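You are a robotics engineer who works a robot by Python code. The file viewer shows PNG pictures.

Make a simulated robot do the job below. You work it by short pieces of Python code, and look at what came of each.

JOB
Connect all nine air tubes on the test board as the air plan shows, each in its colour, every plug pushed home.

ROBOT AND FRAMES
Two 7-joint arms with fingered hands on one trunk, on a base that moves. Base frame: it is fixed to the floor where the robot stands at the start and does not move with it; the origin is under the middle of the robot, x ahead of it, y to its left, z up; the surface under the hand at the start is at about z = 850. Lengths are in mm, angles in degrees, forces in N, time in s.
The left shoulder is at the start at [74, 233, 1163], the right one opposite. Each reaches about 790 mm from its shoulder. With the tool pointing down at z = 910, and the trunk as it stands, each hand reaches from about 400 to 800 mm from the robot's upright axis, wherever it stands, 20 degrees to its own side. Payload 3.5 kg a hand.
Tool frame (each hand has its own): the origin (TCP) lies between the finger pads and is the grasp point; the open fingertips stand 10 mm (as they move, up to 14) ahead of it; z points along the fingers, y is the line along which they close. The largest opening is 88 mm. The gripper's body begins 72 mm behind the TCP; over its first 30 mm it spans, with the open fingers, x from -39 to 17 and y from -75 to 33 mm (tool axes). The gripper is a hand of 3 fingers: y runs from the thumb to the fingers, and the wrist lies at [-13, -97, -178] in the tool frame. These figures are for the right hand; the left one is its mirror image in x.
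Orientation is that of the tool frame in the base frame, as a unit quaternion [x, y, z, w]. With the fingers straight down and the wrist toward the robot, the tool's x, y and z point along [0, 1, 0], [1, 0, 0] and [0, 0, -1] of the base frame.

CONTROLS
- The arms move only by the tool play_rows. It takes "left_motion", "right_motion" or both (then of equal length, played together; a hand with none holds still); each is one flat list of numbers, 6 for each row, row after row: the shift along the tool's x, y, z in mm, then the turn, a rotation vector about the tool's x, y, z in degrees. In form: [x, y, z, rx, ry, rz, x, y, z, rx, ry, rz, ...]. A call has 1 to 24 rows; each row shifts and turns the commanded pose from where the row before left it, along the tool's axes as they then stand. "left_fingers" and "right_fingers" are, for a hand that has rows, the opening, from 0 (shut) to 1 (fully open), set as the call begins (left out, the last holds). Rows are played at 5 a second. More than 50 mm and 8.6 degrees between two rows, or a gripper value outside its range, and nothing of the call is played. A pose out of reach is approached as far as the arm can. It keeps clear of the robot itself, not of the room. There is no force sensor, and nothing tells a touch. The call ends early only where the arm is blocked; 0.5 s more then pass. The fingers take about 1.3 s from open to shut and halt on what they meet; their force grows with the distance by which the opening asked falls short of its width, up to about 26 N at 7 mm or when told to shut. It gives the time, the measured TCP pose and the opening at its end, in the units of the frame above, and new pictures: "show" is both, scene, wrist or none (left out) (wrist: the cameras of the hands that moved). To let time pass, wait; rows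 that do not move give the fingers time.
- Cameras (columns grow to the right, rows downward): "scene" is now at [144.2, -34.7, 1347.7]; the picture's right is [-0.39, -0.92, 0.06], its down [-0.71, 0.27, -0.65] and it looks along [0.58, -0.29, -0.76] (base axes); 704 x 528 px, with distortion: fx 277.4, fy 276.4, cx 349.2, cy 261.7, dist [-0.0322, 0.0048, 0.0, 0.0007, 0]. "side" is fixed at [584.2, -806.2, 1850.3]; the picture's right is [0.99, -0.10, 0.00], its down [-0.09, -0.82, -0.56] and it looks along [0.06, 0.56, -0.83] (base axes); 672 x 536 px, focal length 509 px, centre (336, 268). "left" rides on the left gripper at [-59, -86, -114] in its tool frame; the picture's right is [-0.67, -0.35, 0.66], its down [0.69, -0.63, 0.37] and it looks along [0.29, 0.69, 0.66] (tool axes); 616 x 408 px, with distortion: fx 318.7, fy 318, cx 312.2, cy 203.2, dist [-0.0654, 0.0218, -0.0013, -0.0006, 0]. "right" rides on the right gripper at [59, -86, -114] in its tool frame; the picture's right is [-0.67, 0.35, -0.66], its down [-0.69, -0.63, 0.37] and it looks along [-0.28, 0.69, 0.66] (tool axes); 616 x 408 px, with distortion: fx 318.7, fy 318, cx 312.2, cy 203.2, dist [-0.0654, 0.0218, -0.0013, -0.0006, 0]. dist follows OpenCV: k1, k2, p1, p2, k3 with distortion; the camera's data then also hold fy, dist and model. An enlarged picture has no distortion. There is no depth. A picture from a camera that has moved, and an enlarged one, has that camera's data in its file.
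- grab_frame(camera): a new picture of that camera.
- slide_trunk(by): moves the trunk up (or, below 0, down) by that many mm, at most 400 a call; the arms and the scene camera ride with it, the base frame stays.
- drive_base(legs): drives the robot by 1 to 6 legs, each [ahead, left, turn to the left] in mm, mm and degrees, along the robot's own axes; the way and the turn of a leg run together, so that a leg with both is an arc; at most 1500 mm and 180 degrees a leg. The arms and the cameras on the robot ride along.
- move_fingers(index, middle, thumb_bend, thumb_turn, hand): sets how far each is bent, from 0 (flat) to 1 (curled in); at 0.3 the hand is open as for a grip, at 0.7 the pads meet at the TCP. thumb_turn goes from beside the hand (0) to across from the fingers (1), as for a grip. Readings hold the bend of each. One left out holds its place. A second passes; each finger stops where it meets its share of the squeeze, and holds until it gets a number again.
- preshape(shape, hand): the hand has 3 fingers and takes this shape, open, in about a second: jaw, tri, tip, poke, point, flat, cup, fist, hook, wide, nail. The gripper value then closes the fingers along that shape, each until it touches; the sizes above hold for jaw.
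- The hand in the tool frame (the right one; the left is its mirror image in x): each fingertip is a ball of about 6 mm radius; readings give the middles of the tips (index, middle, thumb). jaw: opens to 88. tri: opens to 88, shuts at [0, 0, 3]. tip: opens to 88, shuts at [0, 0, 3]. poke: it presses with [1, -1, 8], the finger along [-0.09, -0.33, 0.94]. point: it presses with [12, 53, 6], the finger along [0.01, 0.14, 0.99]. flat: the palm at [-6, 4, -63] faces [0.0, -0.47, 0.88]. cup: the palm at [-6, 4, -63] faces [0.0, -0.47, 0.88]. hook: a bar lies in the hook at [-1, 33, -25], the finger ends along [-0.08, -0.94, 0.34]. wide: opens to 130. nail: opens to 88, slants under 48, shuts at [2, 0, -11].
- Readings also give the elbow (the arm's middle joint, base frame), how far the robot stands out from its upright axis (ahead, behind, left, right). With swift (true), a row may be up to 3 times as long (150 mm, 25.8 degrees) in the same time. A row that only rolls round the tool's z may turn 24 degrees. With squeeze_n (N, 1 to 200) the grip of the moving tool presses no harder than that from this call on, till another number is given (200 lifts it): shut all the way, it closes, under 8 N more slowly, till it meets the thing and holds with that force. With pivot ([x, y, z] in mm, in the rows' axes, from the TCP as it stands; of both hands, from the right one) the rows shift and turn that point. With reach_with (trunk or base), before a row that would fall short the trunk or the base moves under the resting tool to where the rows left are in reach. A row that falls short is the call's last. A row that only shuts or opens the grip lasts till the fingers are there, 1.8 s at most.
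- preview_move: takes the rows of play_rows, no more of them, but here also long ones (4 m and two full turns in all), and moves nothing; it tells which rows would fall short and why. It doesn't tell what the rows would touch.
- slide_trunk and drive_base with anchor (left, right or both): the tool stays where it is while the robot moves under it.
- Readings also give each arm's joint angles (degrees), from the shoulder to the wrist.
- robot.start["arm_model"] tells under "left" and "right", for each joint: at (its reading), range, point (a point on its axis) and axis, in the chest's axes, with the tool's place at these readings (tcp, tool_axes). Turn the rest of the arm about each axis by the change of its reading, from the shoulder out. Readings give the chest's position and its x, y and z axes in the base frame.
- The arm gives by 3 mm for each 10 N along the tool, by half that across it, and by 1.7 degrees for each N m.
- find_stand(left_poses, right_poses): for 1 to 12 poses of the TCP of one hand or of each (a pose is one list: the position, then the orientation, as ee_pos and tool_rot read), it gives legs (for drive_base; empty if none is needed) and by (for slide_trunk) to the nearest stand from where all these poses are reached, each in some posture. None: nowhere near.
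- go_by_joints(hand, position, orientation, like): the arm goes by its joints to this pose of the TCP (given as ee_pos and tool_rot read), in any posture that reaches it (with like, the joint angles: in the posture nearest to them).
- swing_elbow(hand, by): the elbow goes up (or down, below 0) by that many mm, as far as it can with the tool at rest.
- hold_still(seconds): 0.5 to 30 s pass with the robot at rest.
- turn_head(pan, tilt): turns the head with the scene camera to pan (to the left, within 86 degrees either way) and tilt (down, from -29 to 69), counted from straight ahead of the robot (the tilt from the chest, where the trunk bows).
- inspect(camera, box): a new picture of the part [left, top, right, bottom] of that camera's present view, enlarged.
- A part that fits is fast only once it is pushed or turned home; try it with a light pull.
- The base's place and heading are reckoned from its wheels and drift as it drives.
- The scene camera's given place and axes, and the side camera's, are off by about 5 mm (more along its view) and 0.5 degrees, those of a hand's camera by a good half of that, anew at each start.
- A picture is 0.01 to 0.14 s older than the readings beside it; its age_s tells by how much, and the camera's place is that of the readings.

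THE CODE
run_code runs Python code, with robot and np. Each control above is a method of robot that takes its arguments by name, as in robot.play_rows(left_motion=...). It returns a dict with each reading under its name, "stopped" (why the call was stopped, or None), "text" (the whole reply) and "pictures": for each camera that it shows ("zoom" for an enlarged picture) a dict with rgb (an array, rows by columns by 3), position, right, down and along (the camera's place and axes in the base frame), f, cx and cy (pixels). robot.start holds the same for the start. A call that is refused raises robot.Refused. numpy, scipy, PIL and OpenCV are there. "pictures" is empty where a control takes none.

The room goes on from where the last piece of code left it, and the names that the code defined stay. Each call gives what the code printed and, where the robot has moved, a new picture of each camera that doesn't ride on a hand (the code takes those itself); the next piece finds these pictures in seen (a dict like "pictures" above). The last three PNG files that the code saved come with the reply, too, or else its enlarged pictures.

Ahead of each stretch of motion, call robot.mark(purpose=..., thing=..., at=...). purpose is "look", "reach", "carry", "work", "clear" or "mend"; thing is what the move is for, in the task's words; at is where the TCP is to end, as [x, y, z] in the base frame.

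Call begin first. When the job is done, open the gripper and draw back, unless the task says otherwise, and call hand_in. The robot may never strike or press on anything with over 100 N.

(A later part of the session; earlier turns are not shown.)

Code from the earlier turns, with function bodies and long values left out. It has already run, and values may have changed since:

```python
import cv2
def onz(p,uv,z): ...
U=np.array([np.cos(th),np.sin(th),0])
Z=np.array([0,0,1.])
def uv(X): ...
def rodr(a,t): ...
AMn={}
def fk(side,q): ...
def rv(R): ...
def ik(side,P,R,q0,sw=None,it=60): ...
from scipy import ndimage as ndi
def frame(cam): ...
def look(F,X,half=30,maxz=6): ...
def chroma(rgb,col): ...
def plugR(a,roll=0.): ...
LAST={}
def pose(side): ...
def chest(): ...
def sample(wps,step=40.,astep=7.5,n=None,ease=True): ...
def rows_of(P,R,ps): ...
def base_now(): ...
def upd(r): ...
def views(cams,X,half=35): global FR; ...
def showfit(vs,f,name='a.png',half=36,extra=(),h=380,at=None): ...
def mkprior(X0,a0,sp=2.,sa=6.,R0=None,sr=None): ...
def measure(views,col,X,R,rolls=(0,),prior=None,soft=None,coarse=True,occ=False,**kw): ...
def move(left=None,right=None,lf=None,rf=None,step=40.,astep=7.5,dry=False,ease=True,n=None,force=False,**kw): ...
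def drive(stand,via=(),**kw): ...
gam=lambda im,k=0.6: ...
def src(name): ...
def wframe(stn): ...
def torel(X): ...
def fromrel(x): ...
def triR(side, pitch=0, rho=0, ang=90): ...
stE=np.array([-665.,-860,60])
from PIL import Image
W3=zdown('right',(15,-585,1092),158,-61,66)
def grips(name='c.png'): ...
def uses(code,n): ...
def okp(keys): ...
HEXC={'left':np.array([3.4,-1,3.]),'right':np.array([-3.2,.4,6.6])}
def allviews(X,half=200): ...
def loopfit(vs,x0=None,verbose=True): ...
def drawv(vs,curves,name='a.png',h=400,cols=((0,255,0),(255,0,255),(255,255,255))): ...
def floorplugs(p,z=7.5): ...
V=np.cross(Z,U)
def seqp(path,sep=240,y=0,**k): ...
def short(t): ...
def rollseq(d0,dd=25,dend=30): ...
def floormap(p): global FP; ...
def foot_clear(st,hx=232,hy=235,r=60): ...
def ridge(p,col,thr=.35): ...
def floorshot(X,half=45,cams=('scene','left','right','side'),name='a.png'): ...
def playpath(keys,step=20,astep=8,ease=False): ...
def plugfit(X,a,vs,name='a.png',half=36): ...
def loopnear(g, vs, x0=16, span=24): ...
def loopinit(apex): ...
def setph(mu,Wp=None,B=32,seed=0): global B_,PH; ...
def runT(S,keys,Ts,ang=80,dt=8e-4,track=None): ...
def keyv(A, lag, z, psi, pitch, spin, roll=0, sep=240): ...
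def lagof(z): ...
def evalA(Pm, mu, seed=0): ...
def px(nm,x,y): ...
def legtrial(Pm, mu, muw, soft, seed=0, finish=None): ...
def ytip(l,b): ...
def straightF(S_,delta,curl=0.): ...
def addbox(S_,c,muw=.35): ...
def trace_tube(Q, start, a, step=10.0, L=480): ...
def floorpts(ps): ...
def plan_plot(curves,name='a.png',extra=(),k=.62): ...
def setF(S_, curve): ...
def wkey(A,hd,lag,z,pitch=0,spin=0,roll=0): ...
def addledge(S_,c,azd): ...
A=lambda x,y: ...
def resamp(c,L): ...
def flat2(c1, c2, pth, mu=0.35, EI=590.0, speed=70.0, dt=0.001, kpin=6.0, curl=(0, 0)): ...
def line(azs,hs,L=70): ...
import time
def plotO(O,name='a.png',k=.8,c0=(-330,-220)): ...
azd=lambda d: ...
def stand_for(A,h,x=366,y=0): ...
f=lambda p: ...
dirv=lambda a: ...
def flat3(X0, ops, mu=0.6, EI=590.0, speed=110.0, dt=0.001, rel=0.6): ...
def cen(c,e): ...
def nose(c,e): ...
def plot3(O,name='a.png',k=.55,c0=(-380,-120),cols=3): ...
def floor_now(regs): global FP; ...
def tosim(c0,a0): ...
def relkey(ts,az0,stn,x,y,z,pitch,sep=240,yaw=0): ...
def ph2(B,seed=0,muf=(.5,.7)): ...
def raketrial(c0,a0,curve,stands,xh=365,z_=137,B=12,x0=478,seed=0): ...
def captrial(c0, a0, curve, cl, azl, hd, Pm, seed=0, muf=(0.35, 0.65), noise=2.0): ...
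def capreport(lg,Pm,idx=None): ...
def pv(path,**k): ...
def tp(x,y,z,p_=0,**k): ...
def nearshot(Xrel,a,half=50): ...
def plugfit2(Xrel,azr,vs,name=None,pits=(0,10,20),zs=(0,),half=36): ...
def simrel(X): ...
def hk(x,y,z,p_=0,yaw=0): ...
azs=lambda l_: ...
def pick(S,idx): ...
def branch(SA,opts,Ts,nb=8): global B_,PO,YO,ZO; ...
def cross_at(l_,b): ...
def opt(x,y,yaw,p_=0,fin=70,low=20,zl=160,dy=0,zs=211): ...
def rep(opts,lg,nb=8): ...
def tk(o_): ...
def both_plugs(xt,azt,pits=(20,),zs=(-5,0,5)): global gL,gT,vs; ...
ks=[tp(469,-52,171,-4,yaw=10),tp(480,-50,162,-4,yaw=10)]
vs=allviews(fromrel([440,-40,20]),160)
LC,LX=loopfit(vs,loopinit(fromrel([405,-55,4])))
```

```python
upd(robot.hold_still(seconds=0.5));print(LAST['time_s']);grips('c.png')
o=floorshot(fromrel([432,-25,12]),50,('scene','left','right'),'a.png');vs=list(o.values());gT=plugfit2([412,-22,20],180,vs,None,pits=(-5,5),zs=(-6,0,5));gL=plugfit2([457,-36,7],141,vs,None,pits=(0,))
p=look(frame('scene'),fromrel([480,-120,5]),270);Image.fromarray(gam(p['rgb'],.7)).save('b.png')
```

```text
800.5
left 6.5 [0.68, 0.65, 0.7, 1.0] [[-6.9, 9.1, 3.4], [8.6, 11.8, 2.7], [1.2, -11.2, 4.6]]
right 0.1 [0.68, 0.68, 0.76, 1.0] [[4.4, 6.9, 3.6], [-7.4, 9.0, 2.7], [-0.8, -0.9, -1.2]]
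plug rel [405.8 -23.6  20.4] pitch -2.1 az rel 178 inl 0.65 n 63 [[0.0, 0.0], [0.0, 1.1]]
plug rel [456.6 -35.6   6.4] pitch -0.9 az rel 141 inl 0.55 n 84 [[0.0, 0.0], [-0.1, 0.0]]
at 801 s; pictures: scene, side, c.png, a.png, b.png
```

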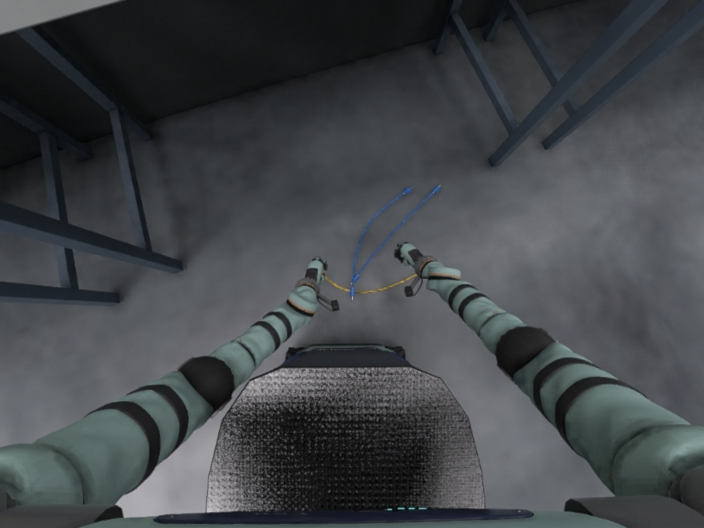

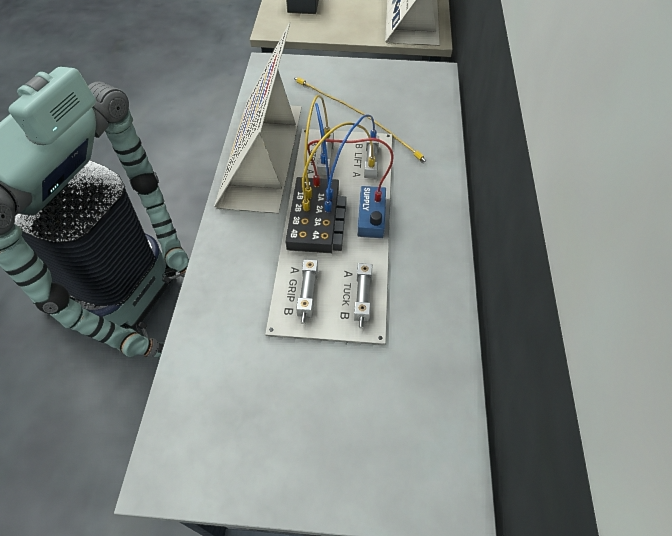

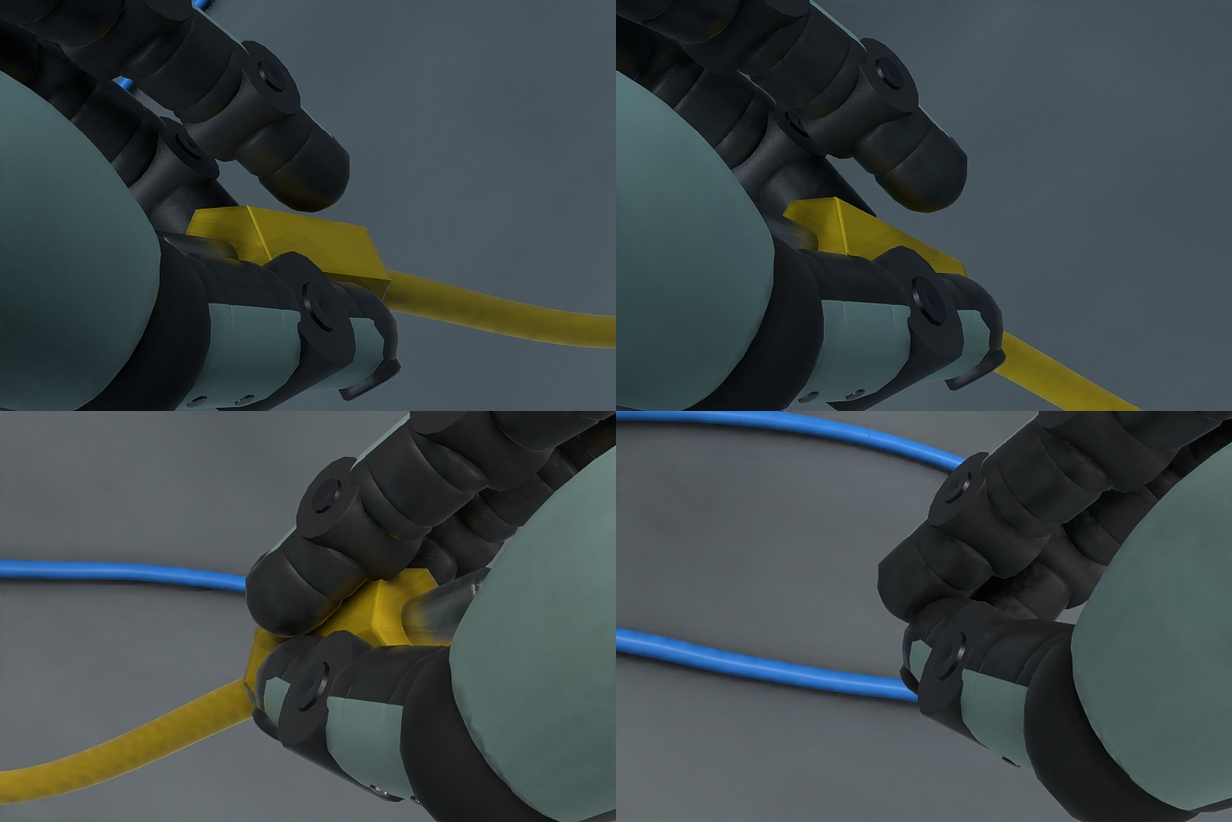

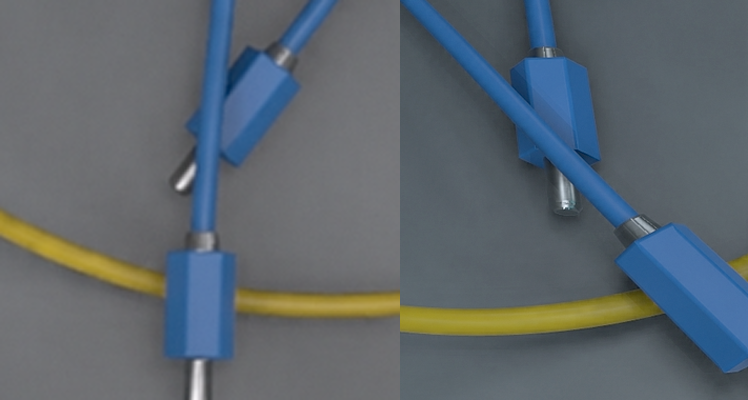

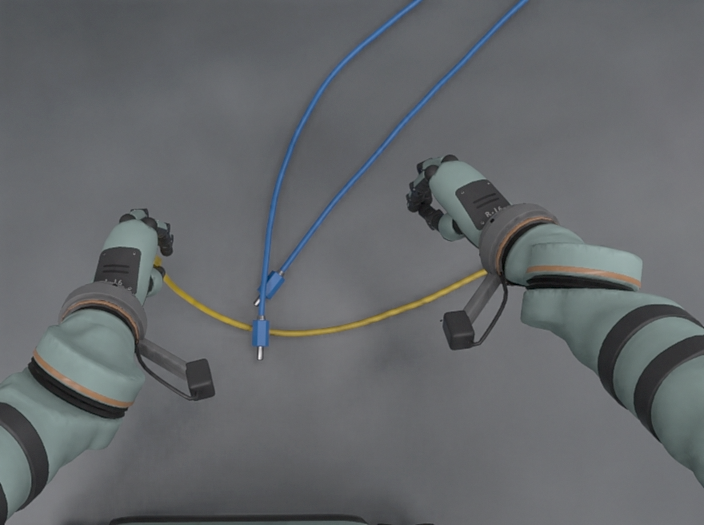

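```python
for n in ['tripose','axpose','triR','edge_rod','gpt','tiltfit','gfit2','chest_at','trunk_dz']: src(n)
print('stE',stE,'HEXC',HEXC)
try: print('W3',[(uv(p).round().tolist(),(R.T@np.c_[U,V,Z]).T.round(2).tolist()) for p,R in W3])
except Exception as e: print(e,type(W3))
```

```text
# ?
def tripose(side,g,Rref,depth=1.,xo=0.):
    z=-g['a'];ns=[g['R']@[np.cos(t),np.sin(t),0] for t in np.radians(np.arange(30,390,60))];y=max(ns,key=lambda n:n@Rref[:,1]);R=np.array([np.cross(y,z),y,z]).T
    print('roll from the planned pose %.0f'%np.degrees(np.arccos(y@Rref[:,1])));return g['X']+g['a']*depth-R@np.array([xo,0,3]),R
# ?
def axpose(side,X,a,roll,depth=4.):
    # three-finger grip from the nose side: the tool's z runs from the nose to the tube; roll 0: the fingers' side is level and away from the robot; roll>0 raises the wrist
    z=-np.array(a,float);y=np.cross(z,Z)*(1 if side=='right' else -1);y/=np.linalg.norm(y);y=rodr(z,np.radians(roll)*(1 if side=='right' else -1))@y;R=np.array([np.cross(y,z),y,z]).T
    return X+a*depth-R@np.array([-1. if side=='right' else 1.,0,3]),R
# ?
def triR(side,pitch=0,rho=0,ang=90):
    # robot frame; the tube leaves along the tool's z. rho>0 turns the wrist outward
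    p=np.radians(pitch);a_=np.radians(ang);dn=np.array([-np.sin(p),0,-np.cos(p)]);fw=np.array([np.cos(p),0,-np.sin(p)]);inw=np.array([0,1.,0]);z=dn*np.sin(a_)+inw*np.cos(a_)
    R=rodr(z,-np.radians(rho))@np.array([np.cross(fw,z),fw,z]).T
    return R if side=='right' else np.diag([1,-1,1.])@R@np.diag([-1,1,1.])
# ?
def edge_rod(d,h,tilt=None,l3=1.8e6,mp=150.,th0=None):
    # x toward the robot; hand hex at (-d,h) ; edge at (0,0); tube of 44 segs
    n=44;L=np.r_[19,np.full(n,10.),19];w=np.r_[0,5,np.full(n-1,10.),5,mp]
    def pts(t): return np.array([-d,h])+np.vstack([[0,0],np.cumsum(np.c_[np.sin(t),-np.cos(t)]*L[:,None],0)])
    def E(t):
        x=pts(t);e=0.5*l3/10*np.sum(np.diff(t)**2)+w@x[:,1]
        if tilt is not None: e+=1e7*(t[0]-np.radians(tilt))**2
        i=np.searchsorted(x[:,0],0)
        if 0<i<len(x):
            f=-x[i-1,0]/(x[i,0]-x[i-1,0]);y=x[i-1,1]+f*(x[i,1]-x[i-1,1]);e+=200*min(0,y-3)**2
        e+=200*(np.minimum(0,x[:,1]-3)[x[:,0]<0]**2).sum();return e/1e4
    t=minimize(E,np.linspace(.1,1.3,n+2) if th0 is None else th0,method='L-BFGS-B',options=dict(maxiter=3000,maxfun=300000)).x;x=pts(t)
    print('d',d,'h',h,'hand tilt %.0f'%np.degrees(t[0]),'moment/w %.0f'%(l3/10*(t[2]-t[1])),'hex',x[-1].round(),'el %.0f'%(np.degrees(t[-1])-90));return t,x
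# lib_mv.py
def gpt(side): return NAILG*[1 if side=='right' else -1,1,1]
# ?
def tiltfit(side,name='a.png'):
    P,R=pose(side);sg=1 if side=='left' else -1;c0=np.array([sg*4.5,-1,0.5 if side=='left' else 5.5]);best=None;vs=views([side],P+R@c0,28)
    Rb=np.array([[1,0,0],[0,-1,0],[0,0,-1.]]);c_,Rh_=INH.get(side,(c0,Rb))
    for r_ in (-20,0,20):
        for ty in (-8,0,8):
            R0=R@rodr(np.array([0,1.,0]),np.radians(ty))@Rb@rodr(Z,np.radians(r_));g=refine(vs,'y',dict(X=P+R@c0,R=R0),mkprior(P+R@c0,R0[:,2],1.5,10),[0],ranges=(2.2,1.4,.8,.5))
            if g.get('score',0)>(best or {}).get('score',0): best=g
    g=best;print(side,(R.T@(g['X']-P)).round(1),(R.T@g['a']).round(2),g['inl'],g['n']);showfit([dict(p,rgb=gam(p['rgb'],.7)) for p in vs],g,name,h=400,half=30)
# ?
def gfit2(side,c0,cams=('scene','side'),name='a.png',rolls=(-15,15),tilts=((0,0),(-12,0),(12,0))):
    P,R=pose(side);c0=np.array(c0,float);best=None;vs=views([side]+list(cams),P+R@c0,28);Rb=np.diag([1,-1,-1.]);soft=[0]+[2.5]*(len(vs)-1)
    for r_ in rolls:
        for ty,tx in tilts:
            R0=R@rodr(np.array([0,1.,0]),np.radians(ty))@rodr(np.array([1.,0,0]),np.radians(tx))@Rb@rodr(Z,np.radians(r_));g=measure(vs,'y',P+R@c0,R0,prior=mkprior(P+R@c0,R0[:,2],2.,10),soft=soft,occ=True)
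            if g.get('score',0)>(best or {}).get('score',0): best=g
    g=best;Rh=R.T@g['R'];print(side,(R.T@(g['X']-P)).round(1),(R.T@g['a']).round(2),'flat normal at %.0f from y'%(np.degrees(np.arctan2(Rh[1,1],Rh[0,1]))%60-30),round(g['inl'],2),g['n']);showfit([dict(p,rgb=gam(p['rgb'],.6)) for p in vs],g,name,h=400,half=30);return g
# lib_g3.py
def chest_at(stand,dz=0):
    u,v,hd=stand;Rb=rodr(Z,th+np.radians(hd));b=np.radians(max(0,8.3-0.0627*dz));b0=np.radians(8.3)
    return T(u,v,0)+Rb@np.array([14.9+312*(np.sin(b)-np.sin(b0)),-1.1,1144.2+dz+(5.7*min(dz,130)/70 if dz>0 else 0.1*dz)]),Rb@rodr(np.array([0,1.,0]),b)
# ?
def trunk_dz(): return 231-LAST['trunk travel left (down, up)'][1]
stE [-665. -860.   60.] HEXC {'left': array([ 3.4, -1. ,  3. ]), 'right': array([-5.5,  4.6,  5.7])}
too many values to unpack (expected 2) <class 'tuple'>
at 801 s; pictures: none, as the robot has not moved
```

```python
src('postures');print(AMn['right']['lim'].round().tolist());pc,Rc=chest();print(torel(pc).round(),[torel(fk(s_,np.array(LAST[s_+'_joint angles']))[2]@Rc.T+pc).round().tolist() for s_ in ('left',)])
o_,Rb_=wframe(base_now())
def vertR(up,azy,tilt=0,azt=0):
    z=Z*(1 if up else -1);y=np.r_[dirv(azy),0];R=np.array([np.cross(y,z),y,z]).T;return Rb_@rodr(np.r_[dirv(azt+90),0],np.radians(tilt))@R
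def best_ik(side,P,R,ch,seeds=None):
    pc,Rc=ch;lim=AMn[side]['lim'];b=None
    for q0 in seeds or [[60,40,-20,80,a_,b_,c_] for a_ in (-90,0,90) for b_ in (-60,60) for c_ in (-90,90)]:
        q,e=ik(side,Rc.T@(P-pc),Rc.T@R,np.array(q0,float),None,40)
        if e<1.5:
            m=np.minimum(q-lim[:,0],lim[:,1]-q).min()
            if b is None or m>b[0]: b=(m,q)
    return b
t0=time.time();ch=chest()
for x in (430,560):
    for z in (600,700,800):
        r=[(az_,best_ik('right',fromrel([x,0,z]),vertR(True,az_),ch)) for az_ in (0,45,90,135)];print('right up',x,z,[(a,int(b[0])) for a,b in r if b])
    for z in (1050,1150,1250):
        r=[(az_,best_ik('left',fromrel([x,0,z]),vertR(False,az_),ch)) for az_ in (0,-45,-90,-135)];print('left down',x,z,[(a,int(b[0])) for a,b in r if b])
print(time.time()-t0)
```

```text
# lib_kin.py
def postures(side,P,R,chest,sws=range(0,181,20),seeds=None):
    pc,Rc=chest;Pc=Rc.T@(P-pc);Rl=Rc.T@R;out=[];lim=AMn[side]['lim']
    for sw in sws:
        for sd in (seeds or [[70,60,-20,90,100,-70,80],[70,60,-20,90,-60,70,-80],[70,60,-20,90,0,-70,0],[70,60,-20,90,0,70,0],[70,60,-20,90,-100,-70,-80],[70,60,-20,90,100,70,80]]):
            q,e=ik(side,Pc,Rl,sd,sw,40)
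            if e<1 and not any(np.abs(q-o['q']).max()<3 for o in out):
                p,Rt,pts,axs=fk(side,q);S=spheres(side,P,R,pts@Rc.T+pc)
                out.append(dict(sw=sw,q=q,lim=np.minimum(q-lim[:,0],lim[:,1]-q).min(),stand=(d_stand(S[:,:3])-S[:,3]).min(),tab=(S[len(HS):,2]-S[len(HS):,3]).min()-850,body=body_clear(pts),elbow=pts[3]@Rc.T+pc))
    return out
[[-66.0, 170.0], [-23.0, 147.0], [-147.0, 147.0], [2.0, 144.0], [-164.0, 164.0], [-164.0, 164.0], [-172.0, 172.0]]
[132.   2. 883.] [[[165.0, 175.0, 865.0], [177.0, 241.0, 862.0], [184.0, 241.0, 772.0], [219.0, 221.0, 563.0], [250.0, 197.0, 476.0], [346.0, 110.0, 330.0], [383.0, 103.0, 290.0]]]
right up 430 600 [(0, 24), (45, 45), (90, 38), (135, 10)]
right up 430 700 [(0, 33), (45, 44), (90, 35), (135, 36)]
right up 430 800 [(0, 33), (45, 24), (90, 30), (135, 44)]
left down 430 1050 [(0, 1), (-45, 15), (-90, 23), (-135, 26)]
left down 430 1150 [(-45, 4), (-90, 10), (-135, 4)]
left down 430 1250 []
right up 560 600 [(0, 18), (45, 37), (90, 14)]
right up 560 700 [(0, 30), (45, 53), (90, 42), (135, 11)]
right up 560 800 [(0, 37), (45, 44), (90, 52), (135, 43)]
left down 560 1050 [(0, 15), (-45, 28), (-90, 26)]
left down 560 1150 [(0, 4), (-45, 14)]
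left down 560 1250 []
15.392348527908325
at 801 s; pictures: none, as the robot has not moved
```

```python
st=base_now();o_,Rb_=wframe(st);rx=lambda d:Rb_@rodr(np.array([1.,0,0]),np.radians(d))@Rb_.T
def hp(x,y,z,R): return (fromrel([x,y,z])-R@np.array([0,0,3.]),R)
RL0=Rb_@triR('left',3,10,80);RR0=Rb_@triR('right',0,10,80)
Lp=[hp(378,58,163,RL0),hp(385,20,260,RL0),hp(420,-70,430,vertR(False,-20)),hp(450,-90,560,vertR(False,-25)),hp(510,-40,820,vertR(False,-30)),hp(540,0,1075,vertR(False,-30))]
Rdn=vertR(False,-10)
Rp=[hp(490,-200,230,RR0),hp(470,-290,330,rx(30)@Rdn),hp(470,-330,430,rx(75)@Rdn),hp(480,-300,500,rx(120)@Rdn),hp(510,-200,540,rx(160)@Rdn),hp(540,-90,540,rx(180)@Rdn)]
print((Rb_.T@Rp[2][1]).round(2)[:,2],(Rb_.T@Rp[-1][1]).round(2))
def prev2(L=None,R=None):
    a={s_+'_motion':rows_of(*pose(s_),W) for s_,W in (('left',L),('right',R)) if W};t=robot.preview_move(**a)['text'];return t.split('\n')[0][:400] if t.startswith('every') else '\n'.join(l[:300] for l in t.split('\n') if 'fingertips' not in l)
print(prev2(Lp,Rp));PS=move(Lp,Rp,dry=True)
```

```text
[-0.    0.97 -0.26] [[ 0.17  0.98 -0.  ]
 [-0.98  0.17  0.  ]
 [ 0.   -0.    1.  ]]
every row is in reach
sim left rows 28 stand 146 table 999 board 327 lim 0 body -106 err 272.3 dq 20 (part 10) q [ 170.  -23.   84.   81.    0. -164.   35.] sw -13
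sim right rows 28 stand 353 table 999 board 365 lim 23 body 133 err 0.2 dq 19 (part 9) q [ 55.   4. -52.  25.  -1. 133. 111.] sw 56
arms apart 164
at 801 s; pictures: scene, side
```

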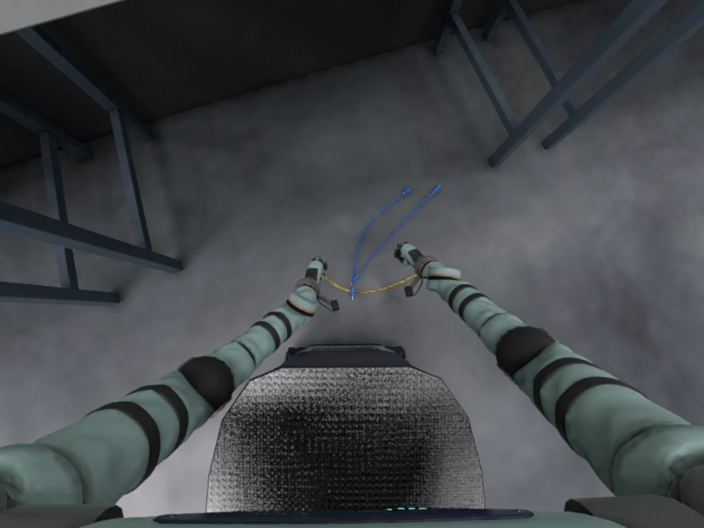

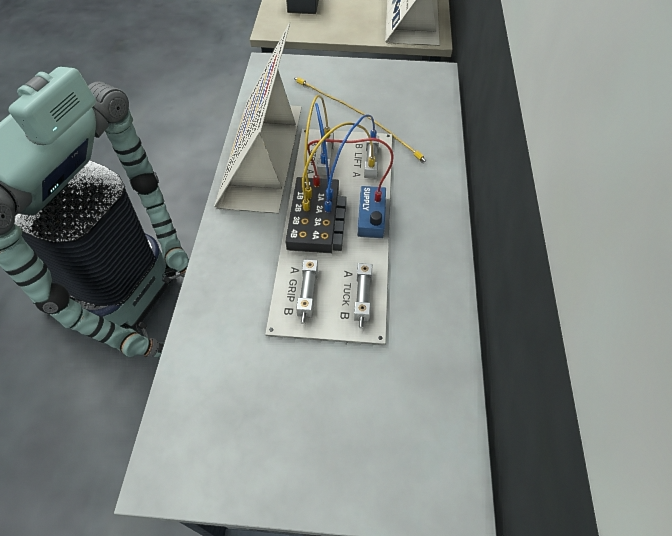

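```python
def play2w(L=None,R=None,step=30,astep=7.5,ease=True,n=None,**kw):
    W={s_:w for s_,w in (('left',L),('right',R)) if w};N=max(len(sample([pose(s_)]+W[s_],step,astep,n,ease)) for s_ in W);PS={s_:sample([pose(s_)]+W[s_],step,astep,N,ease) for s_ in W};RW={s_:rows_of(*pose(s_),PS[s_]) for s_ in W};k=int(np.ceil(N/24));sz=int(np.ceil(N/k))
    for i in range(0,N,sz):
        r=upd(robot.play_rows(**{s_+'_motion':RW[s_][6*i:6*(i+sz)] for s_ in W},**(kw if i==0 else {})));j=min(i+sz,N)-1
        if r.get('stopped') or max(np.linalg.norm(pose(s_)[0]-PS[s_][j][0]) for s_ in W)>10: print('SHORT',r.get('stopped'),[l for l in r['text'].split('\n') if 'reach' in l or 'stop' in l or 'short' in l]);break
    for s_ in W: print(s_,N,'rows t',LAST['time_s'],'tcp rel',torel(pose(s_)[0]).round(1),'miss',(pose(s_)[0]-PS[s_][-1][0]).round(1),'%.1f deg'%np.degrees(np.linalg.norm(rv(pose(s_)[1].T@PS[s_][-1][1]))),'grip',LAST[s_+'_grip_width'],'q',np.round(LAST[s_+'_joint angles']).astype(int),'elbow',torel(LAST[s_+'_elbow']).round())
    return r
robot.mark(purpose='mend',thing='yellow tube',at=Lp[0][0].round().tolist())
play2w([hp(372,56,160,RL0)],[hp(490,-215,250,RR0),hp(470,-300,340,rx(30)@Rdn)],step=22)
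p=look(frame('scene'),fromrel([440,-110,5]),250);Image.fromarray(gam(p['rgb'],.7)).save('a.png')
```

```text
left 12 rows t 803.5 tcp rel [371.5  55.1 163.4] miss [-1.2 -1.   0.4] 0.2 deg grip 6.5 q [ 26   8 -40  54 -47 -22  94] elbow [161. 253. 560.]
right 12 rows t 803.5 tcp rel [ 469.2 -302.3  343.4] miss [-1.  -0.4  0.8] 0.3 deg grip 0.1 q [ 22  64 -40  95  15 -12  91] elbow [ 191. -494.  699.]
at 803 s; pictures: scene, side, a.png
```

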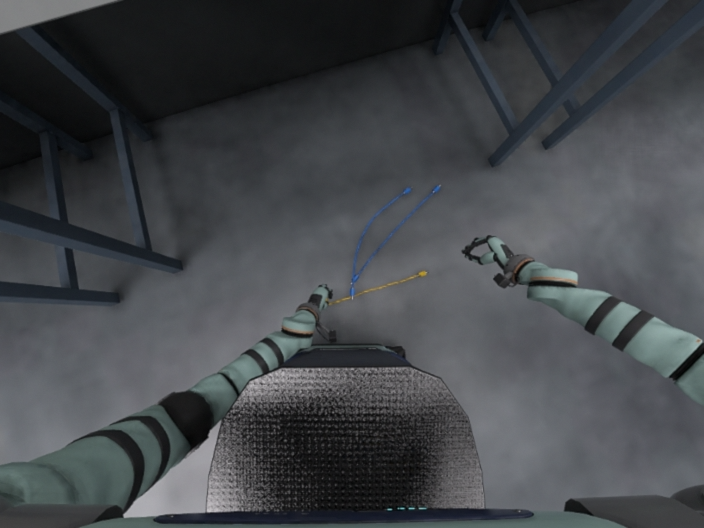

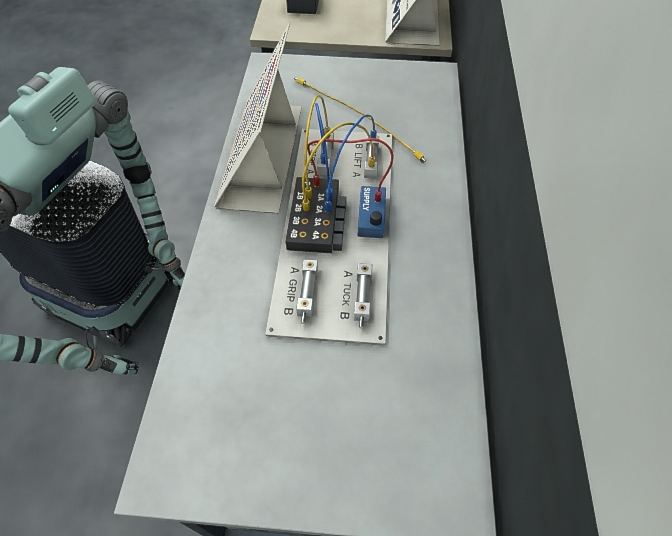

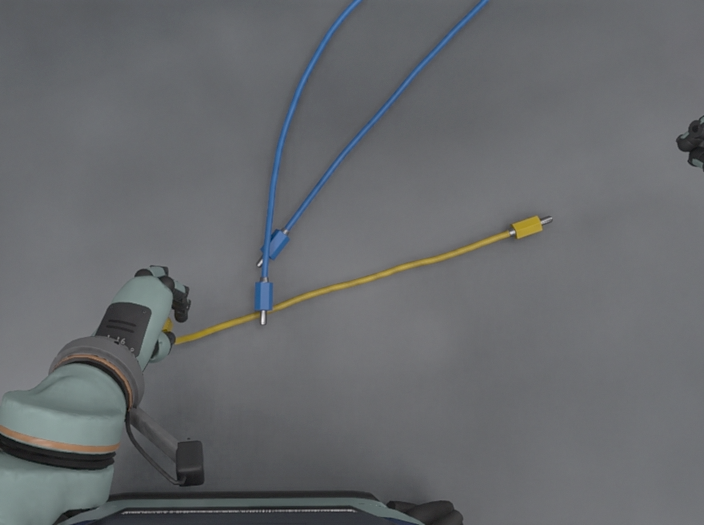

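```python
L1=[hp(322,45,163,RL0)];L2=[hp(330,0,260,RL0),hp(385,-90,420,vertR(False,-15)),hp(440,-110,520,vertR(False,-22))];print(prev2(L1+L2))
play2w(L1,step=14)
o=floorshot(fromrel([405,-25,10]),60,('scene',),'a.png')
```

```text
left hand would fall short: row 1, 2, 3 (row 1: the arm would meet the robot's body; short by 7.0 mm and 0.0 degrees; another posture of the arm reaches the last pose; with reach_with the robot looks for a place from which the rows are in reach)
left 5 rows t 805.2 tcp rel [329.   46.3 165.9] miss [ 6.5 -2.2 -0.1] 0.4 deg grip 6.5 q [ 31  16 -68  58 -42 -38 123] elbow [186. 285. 561.]
at 805 s; pictures: scene, side, a.png
```

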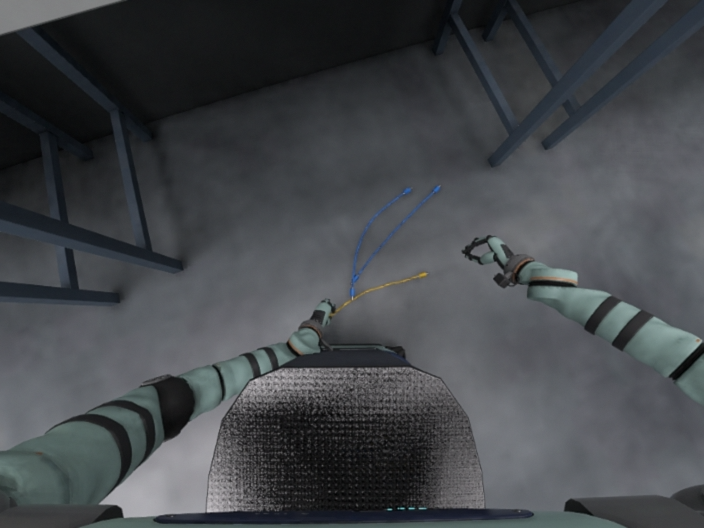

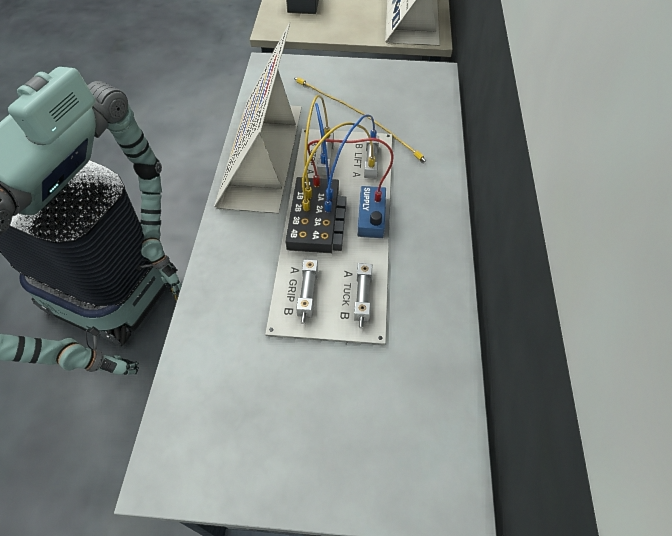

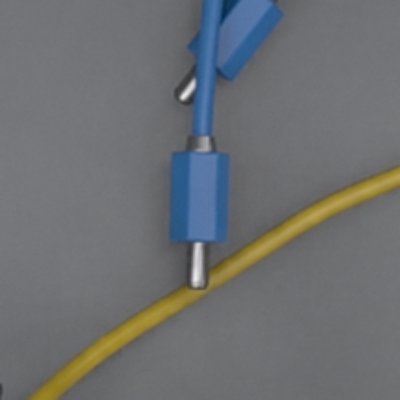

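```python
r=drive(np.r_[st[:2]-80*dirv(st[2]),st[2]]);st=base_now();o_,Rb_=wframe(st)
p=look(frame('scene'),fromrel([470,-110,5]),250);Image.fromarray(gam(p['rgb'],.7)).save('a.png')
RL0=Rb_@triR('left',3,10,80);RR0=Rb_@triR('right',0,10,80);Rdn=vertR(False,-10)
Lp=[hp(365,10,260,RL0),hp(420,-80,410,vertR(False,-15)),hp(465,-120,500,vertR(False,-22)),hp(490,-90,700,vertR(False,-28)),hp(520,0,1070,vertR(False,-32))]
Rp=[hp(470,-360,420,rx(70)@Rdn),hp(470,-360,490,rx(115)@Rdn),hp(490,-260,530,rx(155)@Rdn),hp(515,-120,540,rx(180)@Rdn)]
print(prev2(Lp[:3],[Rp[0]]*3));print(prev2(Lp,[Rp[0]]+Rp))
```

```text
t 808.6 base [-993.99  278.09  -19.86] L [-670.17  214.17  165.4 ] R [-652.69 -163.37  344.3 ]
every row is in reach
every row is in reach
at 810 s; pictures: scene, side, a.png
```

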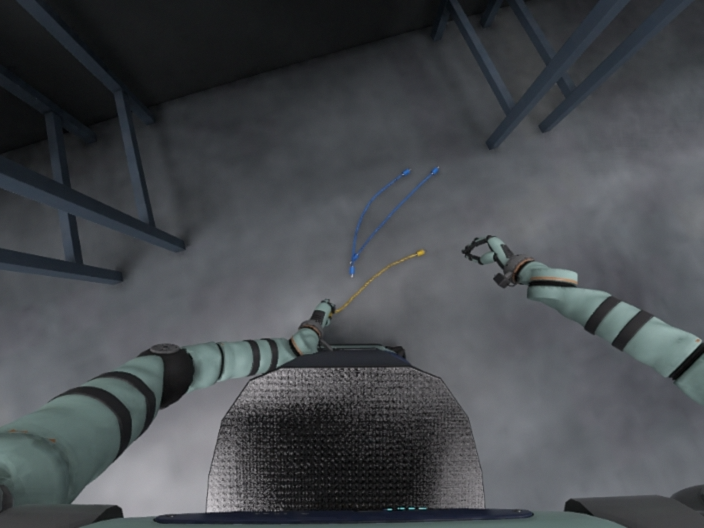

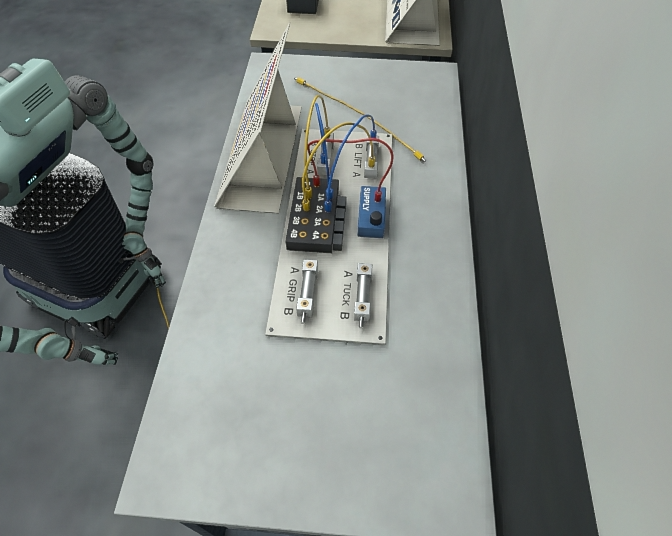

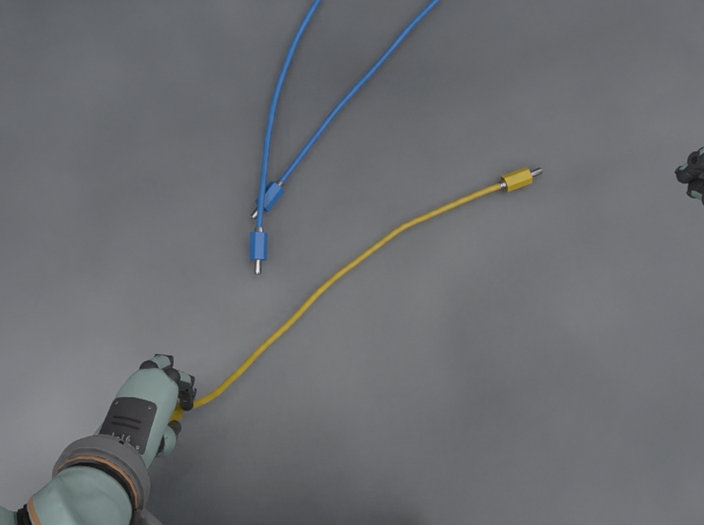

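```python
robot.mark(purpose='mend',thing='yellow tube',at=Lp[-1][0].round().tolist())
play2w([hp(365,10,260,RL0),hp(420,-80,410,vertR(False,-15)),hp(470,-130,495,vertR(False,-22))],[hp(470,-380,430,rx(70)@Rdn)],step=26)
p=look(frame('scene'),fromrel([470,-130,5]),200);Image.fromarray(gam(p['rgb'],.7)).save('a.png');grips('c.png')
```

```text
left 17 rows t 813.6 tcp rel [ 470.7 -130.7  498.4] miss [ 0.3 -0.9  0.4] 0.3 deg grip 6.5 q [  64    6  -61  100   34 -108   93] elbow [341. 198. 616.]
right 17 rows t 813.6 tcp rel [ 469.6 -381.1  429.9] miss [ 0.3  1.7 -1.1] 0.3 deg grip 0.1 q [ 30  75 -56  69   5  62  99] elbow [ 227. -513.  746.]
left 6.5 [0.68, 0.65, 0.7, 1.0] [[-6.9, 9.1, 3.4], [8.6, 11.8, 2.7], [1.2, -11.2, 4.6]]
right 0.1 [0.68, 0.68, 0.76, 1.0] [[4.4, 6.9, 3.6], [-7.4, 9.0, 2.7], [-0.8, -0.9, -1.2]]
at 815 s; pictures: scene, side, a.png, c.png
```

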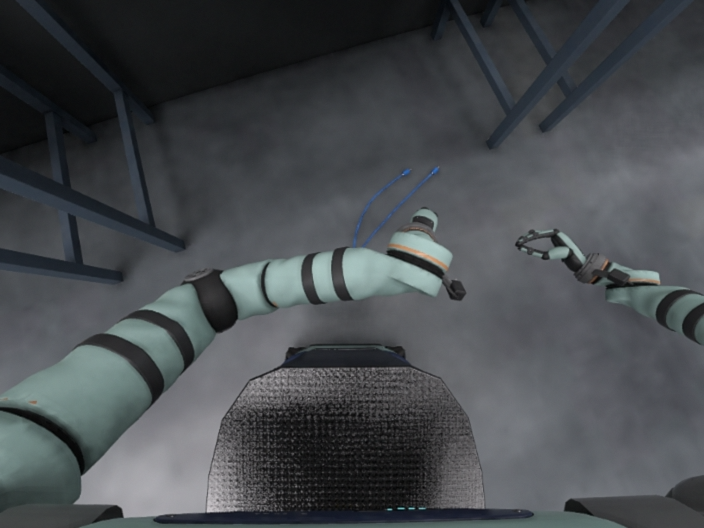

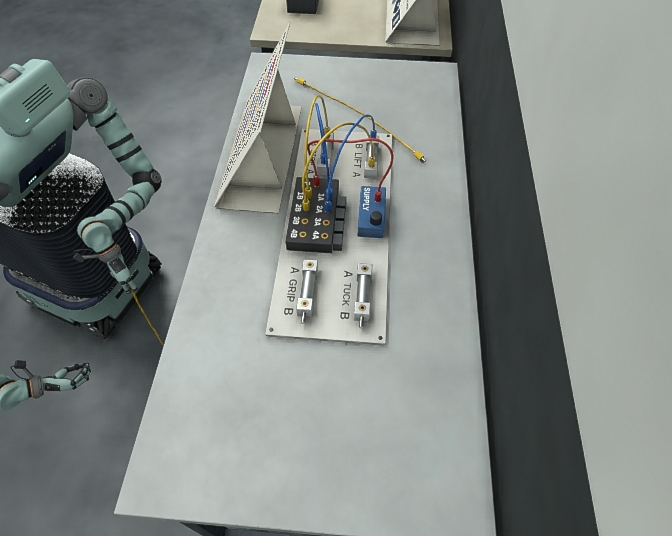

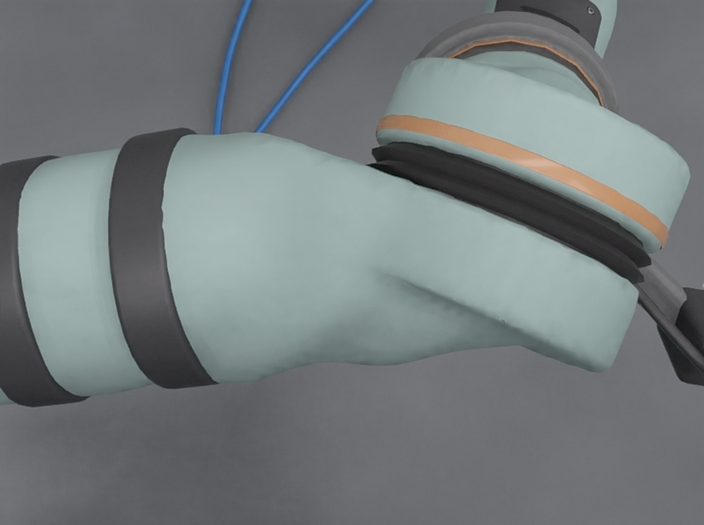

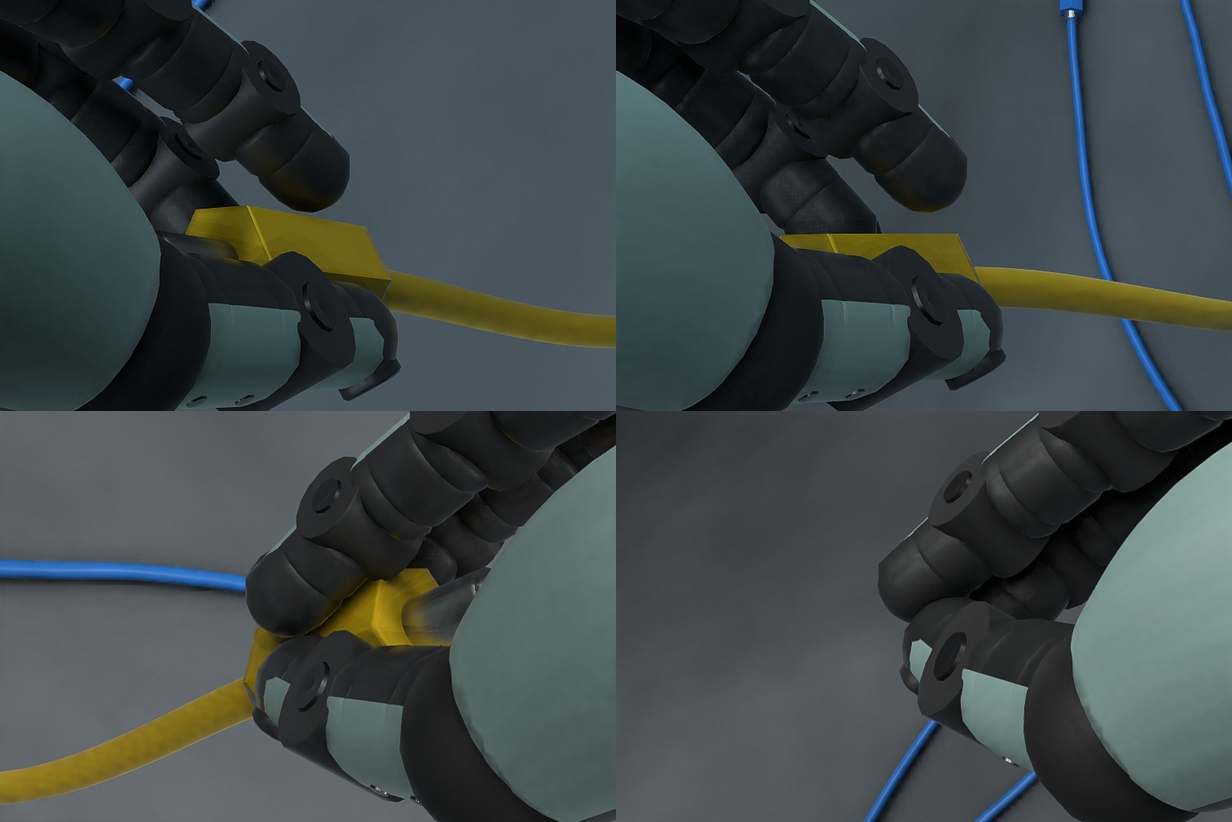

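```python
Lp=[hp(490,-145,545,vertR(False,-24)),hp(500,-110,740,vertR(False,-28)),hp(520,0,1070,vertR(False,-32))];Rp=[hp(470,-390,480,rx(105)@Rdn),hp(485,-300,525,rx(150)@Rdn),hp(515,-140,545,rx(180)@Rdn)]
t=prev2(Lp,Rp);print(t)
if t.startswith('every'):
    play2w(Lp[:1],Rp[:1],step=9);play2w(Lp[1:],Rp[1:],step=36)
    upd(robot.preshape(shape='tri',hand='right'));print(LAST['right_fingertips'])
```

```text
every row is in reach
left 8 rows t 817.9 tcp rel [ 488.8 -145.   547.2] miss [-1.   0.5 -0.8] 0.2 deg grip 6.5 q [  69    3  -55  100   40 -115   90] elbow [358. 174. 629.]
right 8 rows t 817.9 tcp rel [ 471.1 -393.1  479.9] miss [ 0.9 -0.7  0.7] 0.2 deg grip 0.1 q [ 36  60 -59  42  -8 110 102] elbow [ 243. -470.  684.]
left 17 rows t 822.7 tcp rel [ 520.8   -0.9 1074.5] miss [ 0.3 -1.2  1.5] 0.3 deg grip 6.5 q [ 148   42  -42   84  143 -142  101] elbow [ 442.  268. 1054.]
right 17 rows t 822.7 tcp rel [ 512.6 -141.1  542.7] miss [-2.7  0.1  0.7] 0.2 deg grip 0.1 q [ 46  19 -56  50   6 126 108] elbow [ 274. -277.  579.]
[[6.7, 29.5, 4.2], [-6.7, 28.0, 4.1], [0.0, -30.7, 2.8]]
at 824 s; pictures: scene, side
```

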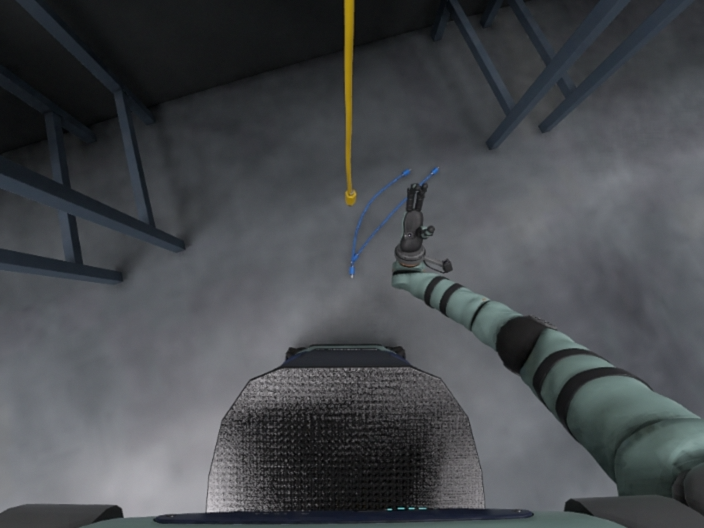

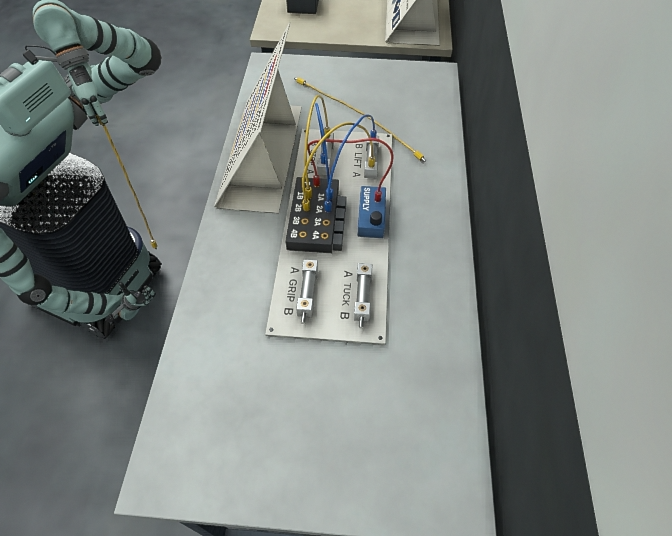

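```python
def hangfit(X0,cams=('right','scene','side'),name='a.png',rolls=(0,20,40),occ=False,half=40):
    vs=views(list(cams),X0,half);g=measure(vs,'y',X0,plugR(-Z+1e-3*U,0),rolls=rolls,prior=mkprior(X0,-Z,10,8),soft=[0]+[2.5]*(len(vs)-1),occ=occ)
    print('plug rel',torel(g['X']).round(1),'axis',(g['a']@Rb_).round(2),'inl %.2f n %d'%(g['inl'],g['n']),g['off'].round(1).tolist());showfit([dict(p,rgb=gam(p['rgb'],.7)) for p in vs],g,name,h=380,half=half);return g
def yplug(p):
    ch=cv2.GaussianBlur(chroma(p['rgb'],'y'),(0,0),.7);d=ndi.distance_transform_edt(ch>.3);return d
for i in range(6):
    F_=frame('scene');d=yplug(F_);d[:150]=0;y,x=np.nonzero(d>d.max()*.8);print(round(x.mean(),1),round(y.mean(),1),torel(onz(F_,(x.mean(),y.mean()),592)).round(1))
X0=onz(F_,(x.mean(),y.mean()),592);Image.fromarray(gam(frame('right')['rgb'],.7)).save('b.png');gY=hangfit(X0)
```

```text
346.3 189.2 [525.9   1.3 592. ]
347.5 187.6 [528.8  -0.6 592. ]
347.5 187.6 [528.8  -0.6 592. ]
347.5 187.6 [528.8  -0.6 592. ]
347.5 187.6 [528.8  -0.6 592. ]
347.5 187.6 [528.8  -0.6 592. ]
plug rel [523.9  -2.7 597. ] axis [-0.02  0.02 -1.  ] inl 0.65 n 111 [[0.0, 0.0], [-1.6, -0.4], [-3.3, 3.4]]
at 827 s; pictures: b.png, a.png
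```

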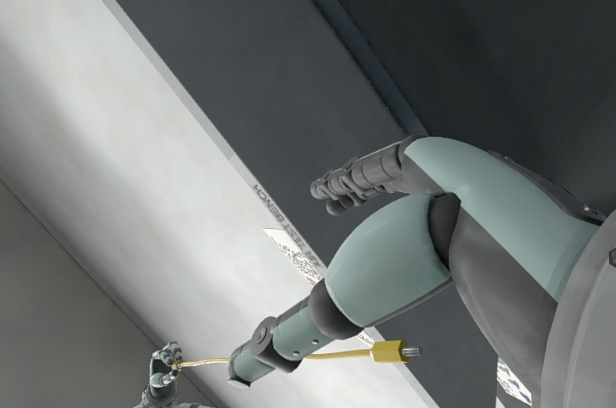

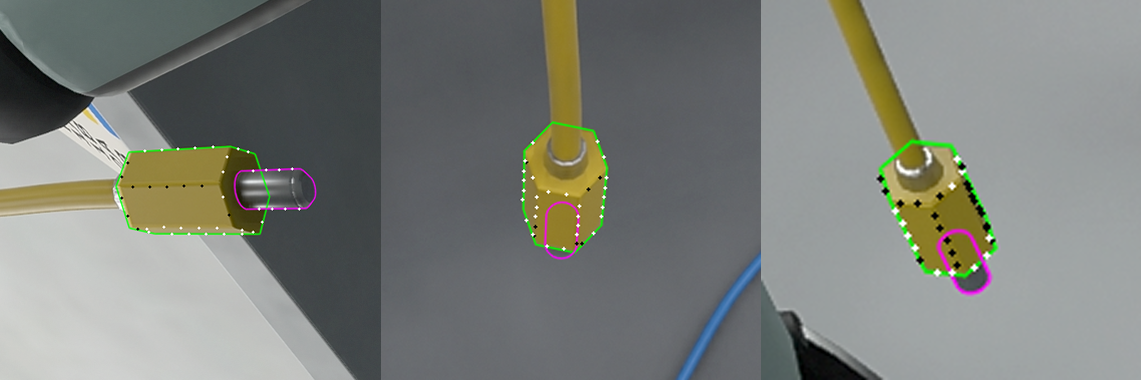

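```python
def sway(n=6,z=592,dt=.5):
    out=[]
    for i in range(n):
        upd(robot.hold_still(seconds=dt));F_=frame('scene');d=yplug(F_);d[:150]=0;y,x=np.nonzero(d>d.max()*.8);out.append(torel(onz(F_,(np.average(x,weights=d[y,x]),np.average(y,weights=d[y,x])),z))[:2])
    out=np.array(out);print(LAST['time_s'],out.round(1).tolist(),'mean',out.mean(0).round(1),'sd',out.std(0).round(1));return out
sw_=sway(6)
ns=[gY['R']@[np.cos(t),np.sin(t),0] for t in np.radians(np.arange(30,390,60))];print([round(float(azd((n@Rb_)[:2]))) for n in ns],'left tcp',torel(pose('left')[0]+pose('left')[1]@HEXC['left']))
```

```text
830.2 [[528.2, -1.2], [528.2, -1.2], [528.5, -1.3], [528.2, -1.2], [528.2, -1.2], [528.2, -1.2]] mean [528.3  -1.2] sd [0.1 0. ]
[168, 108, 48, -12, -72, -132] left tcp [ 519.77    4.84 1072.32]
at 830 s; pictures: scene, side
```

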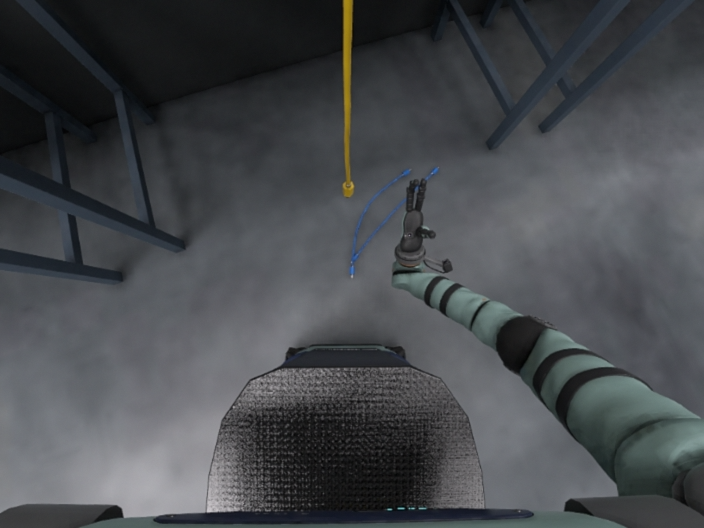

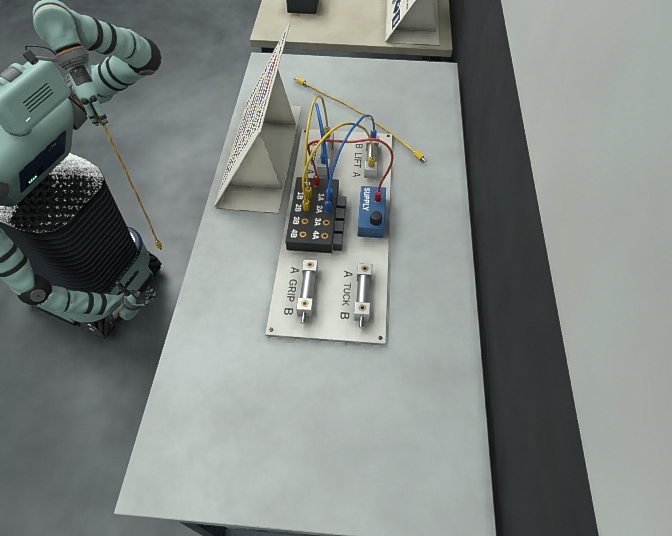

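```python
RU=vertR(True,-12);gx=gY['X'];G_=(gx+Z*22-RU@np.array([-0.5,0,3.5]),RU);Rp=[(G_[0]+Rb_@[-8,-60,-12],RU),G_];t=prev2(None,Rp);print(t)
robot.mark(purpose='reach',thing='yellow tube',at=G_[0].round().tolist())
if t.startswith('every'): play2w(None,Rp,step=26)
gY=hangfit(gx,rolls=(0,20,40),occ=True,half=34);P,R=pose('right');print('hex in tool',(R.T@(gY['X']-P)).round(1),(R.T@gY['a']).round(2))
Image.fromarray(gam(frame('right')['rgb'],.7)).save('b.png')
```

```text
every row is in reach
right 8 rows t 832.1 tcp rel [524.7  -2.9 615.7] miss [ 0.9 -0.1  0.2] 0.2 deg grip 87.1 q [ 52  -1 -48  49   7 121  81] elbow [ 285. -167.  587.]
plug rel [522.6  -2.7 595.2] axis [-0.03  0.02 -1.  ] inl 0.67 n 95 [[0.0, 0.0], [-2.0, -1.4], [-3.4, 2.3]]
hex in tool [  0.3  -2.  -20.5] [-0.01 -0.03 -1.  ]
at 832 s; pictures: scene, side, a.png, b.png
```

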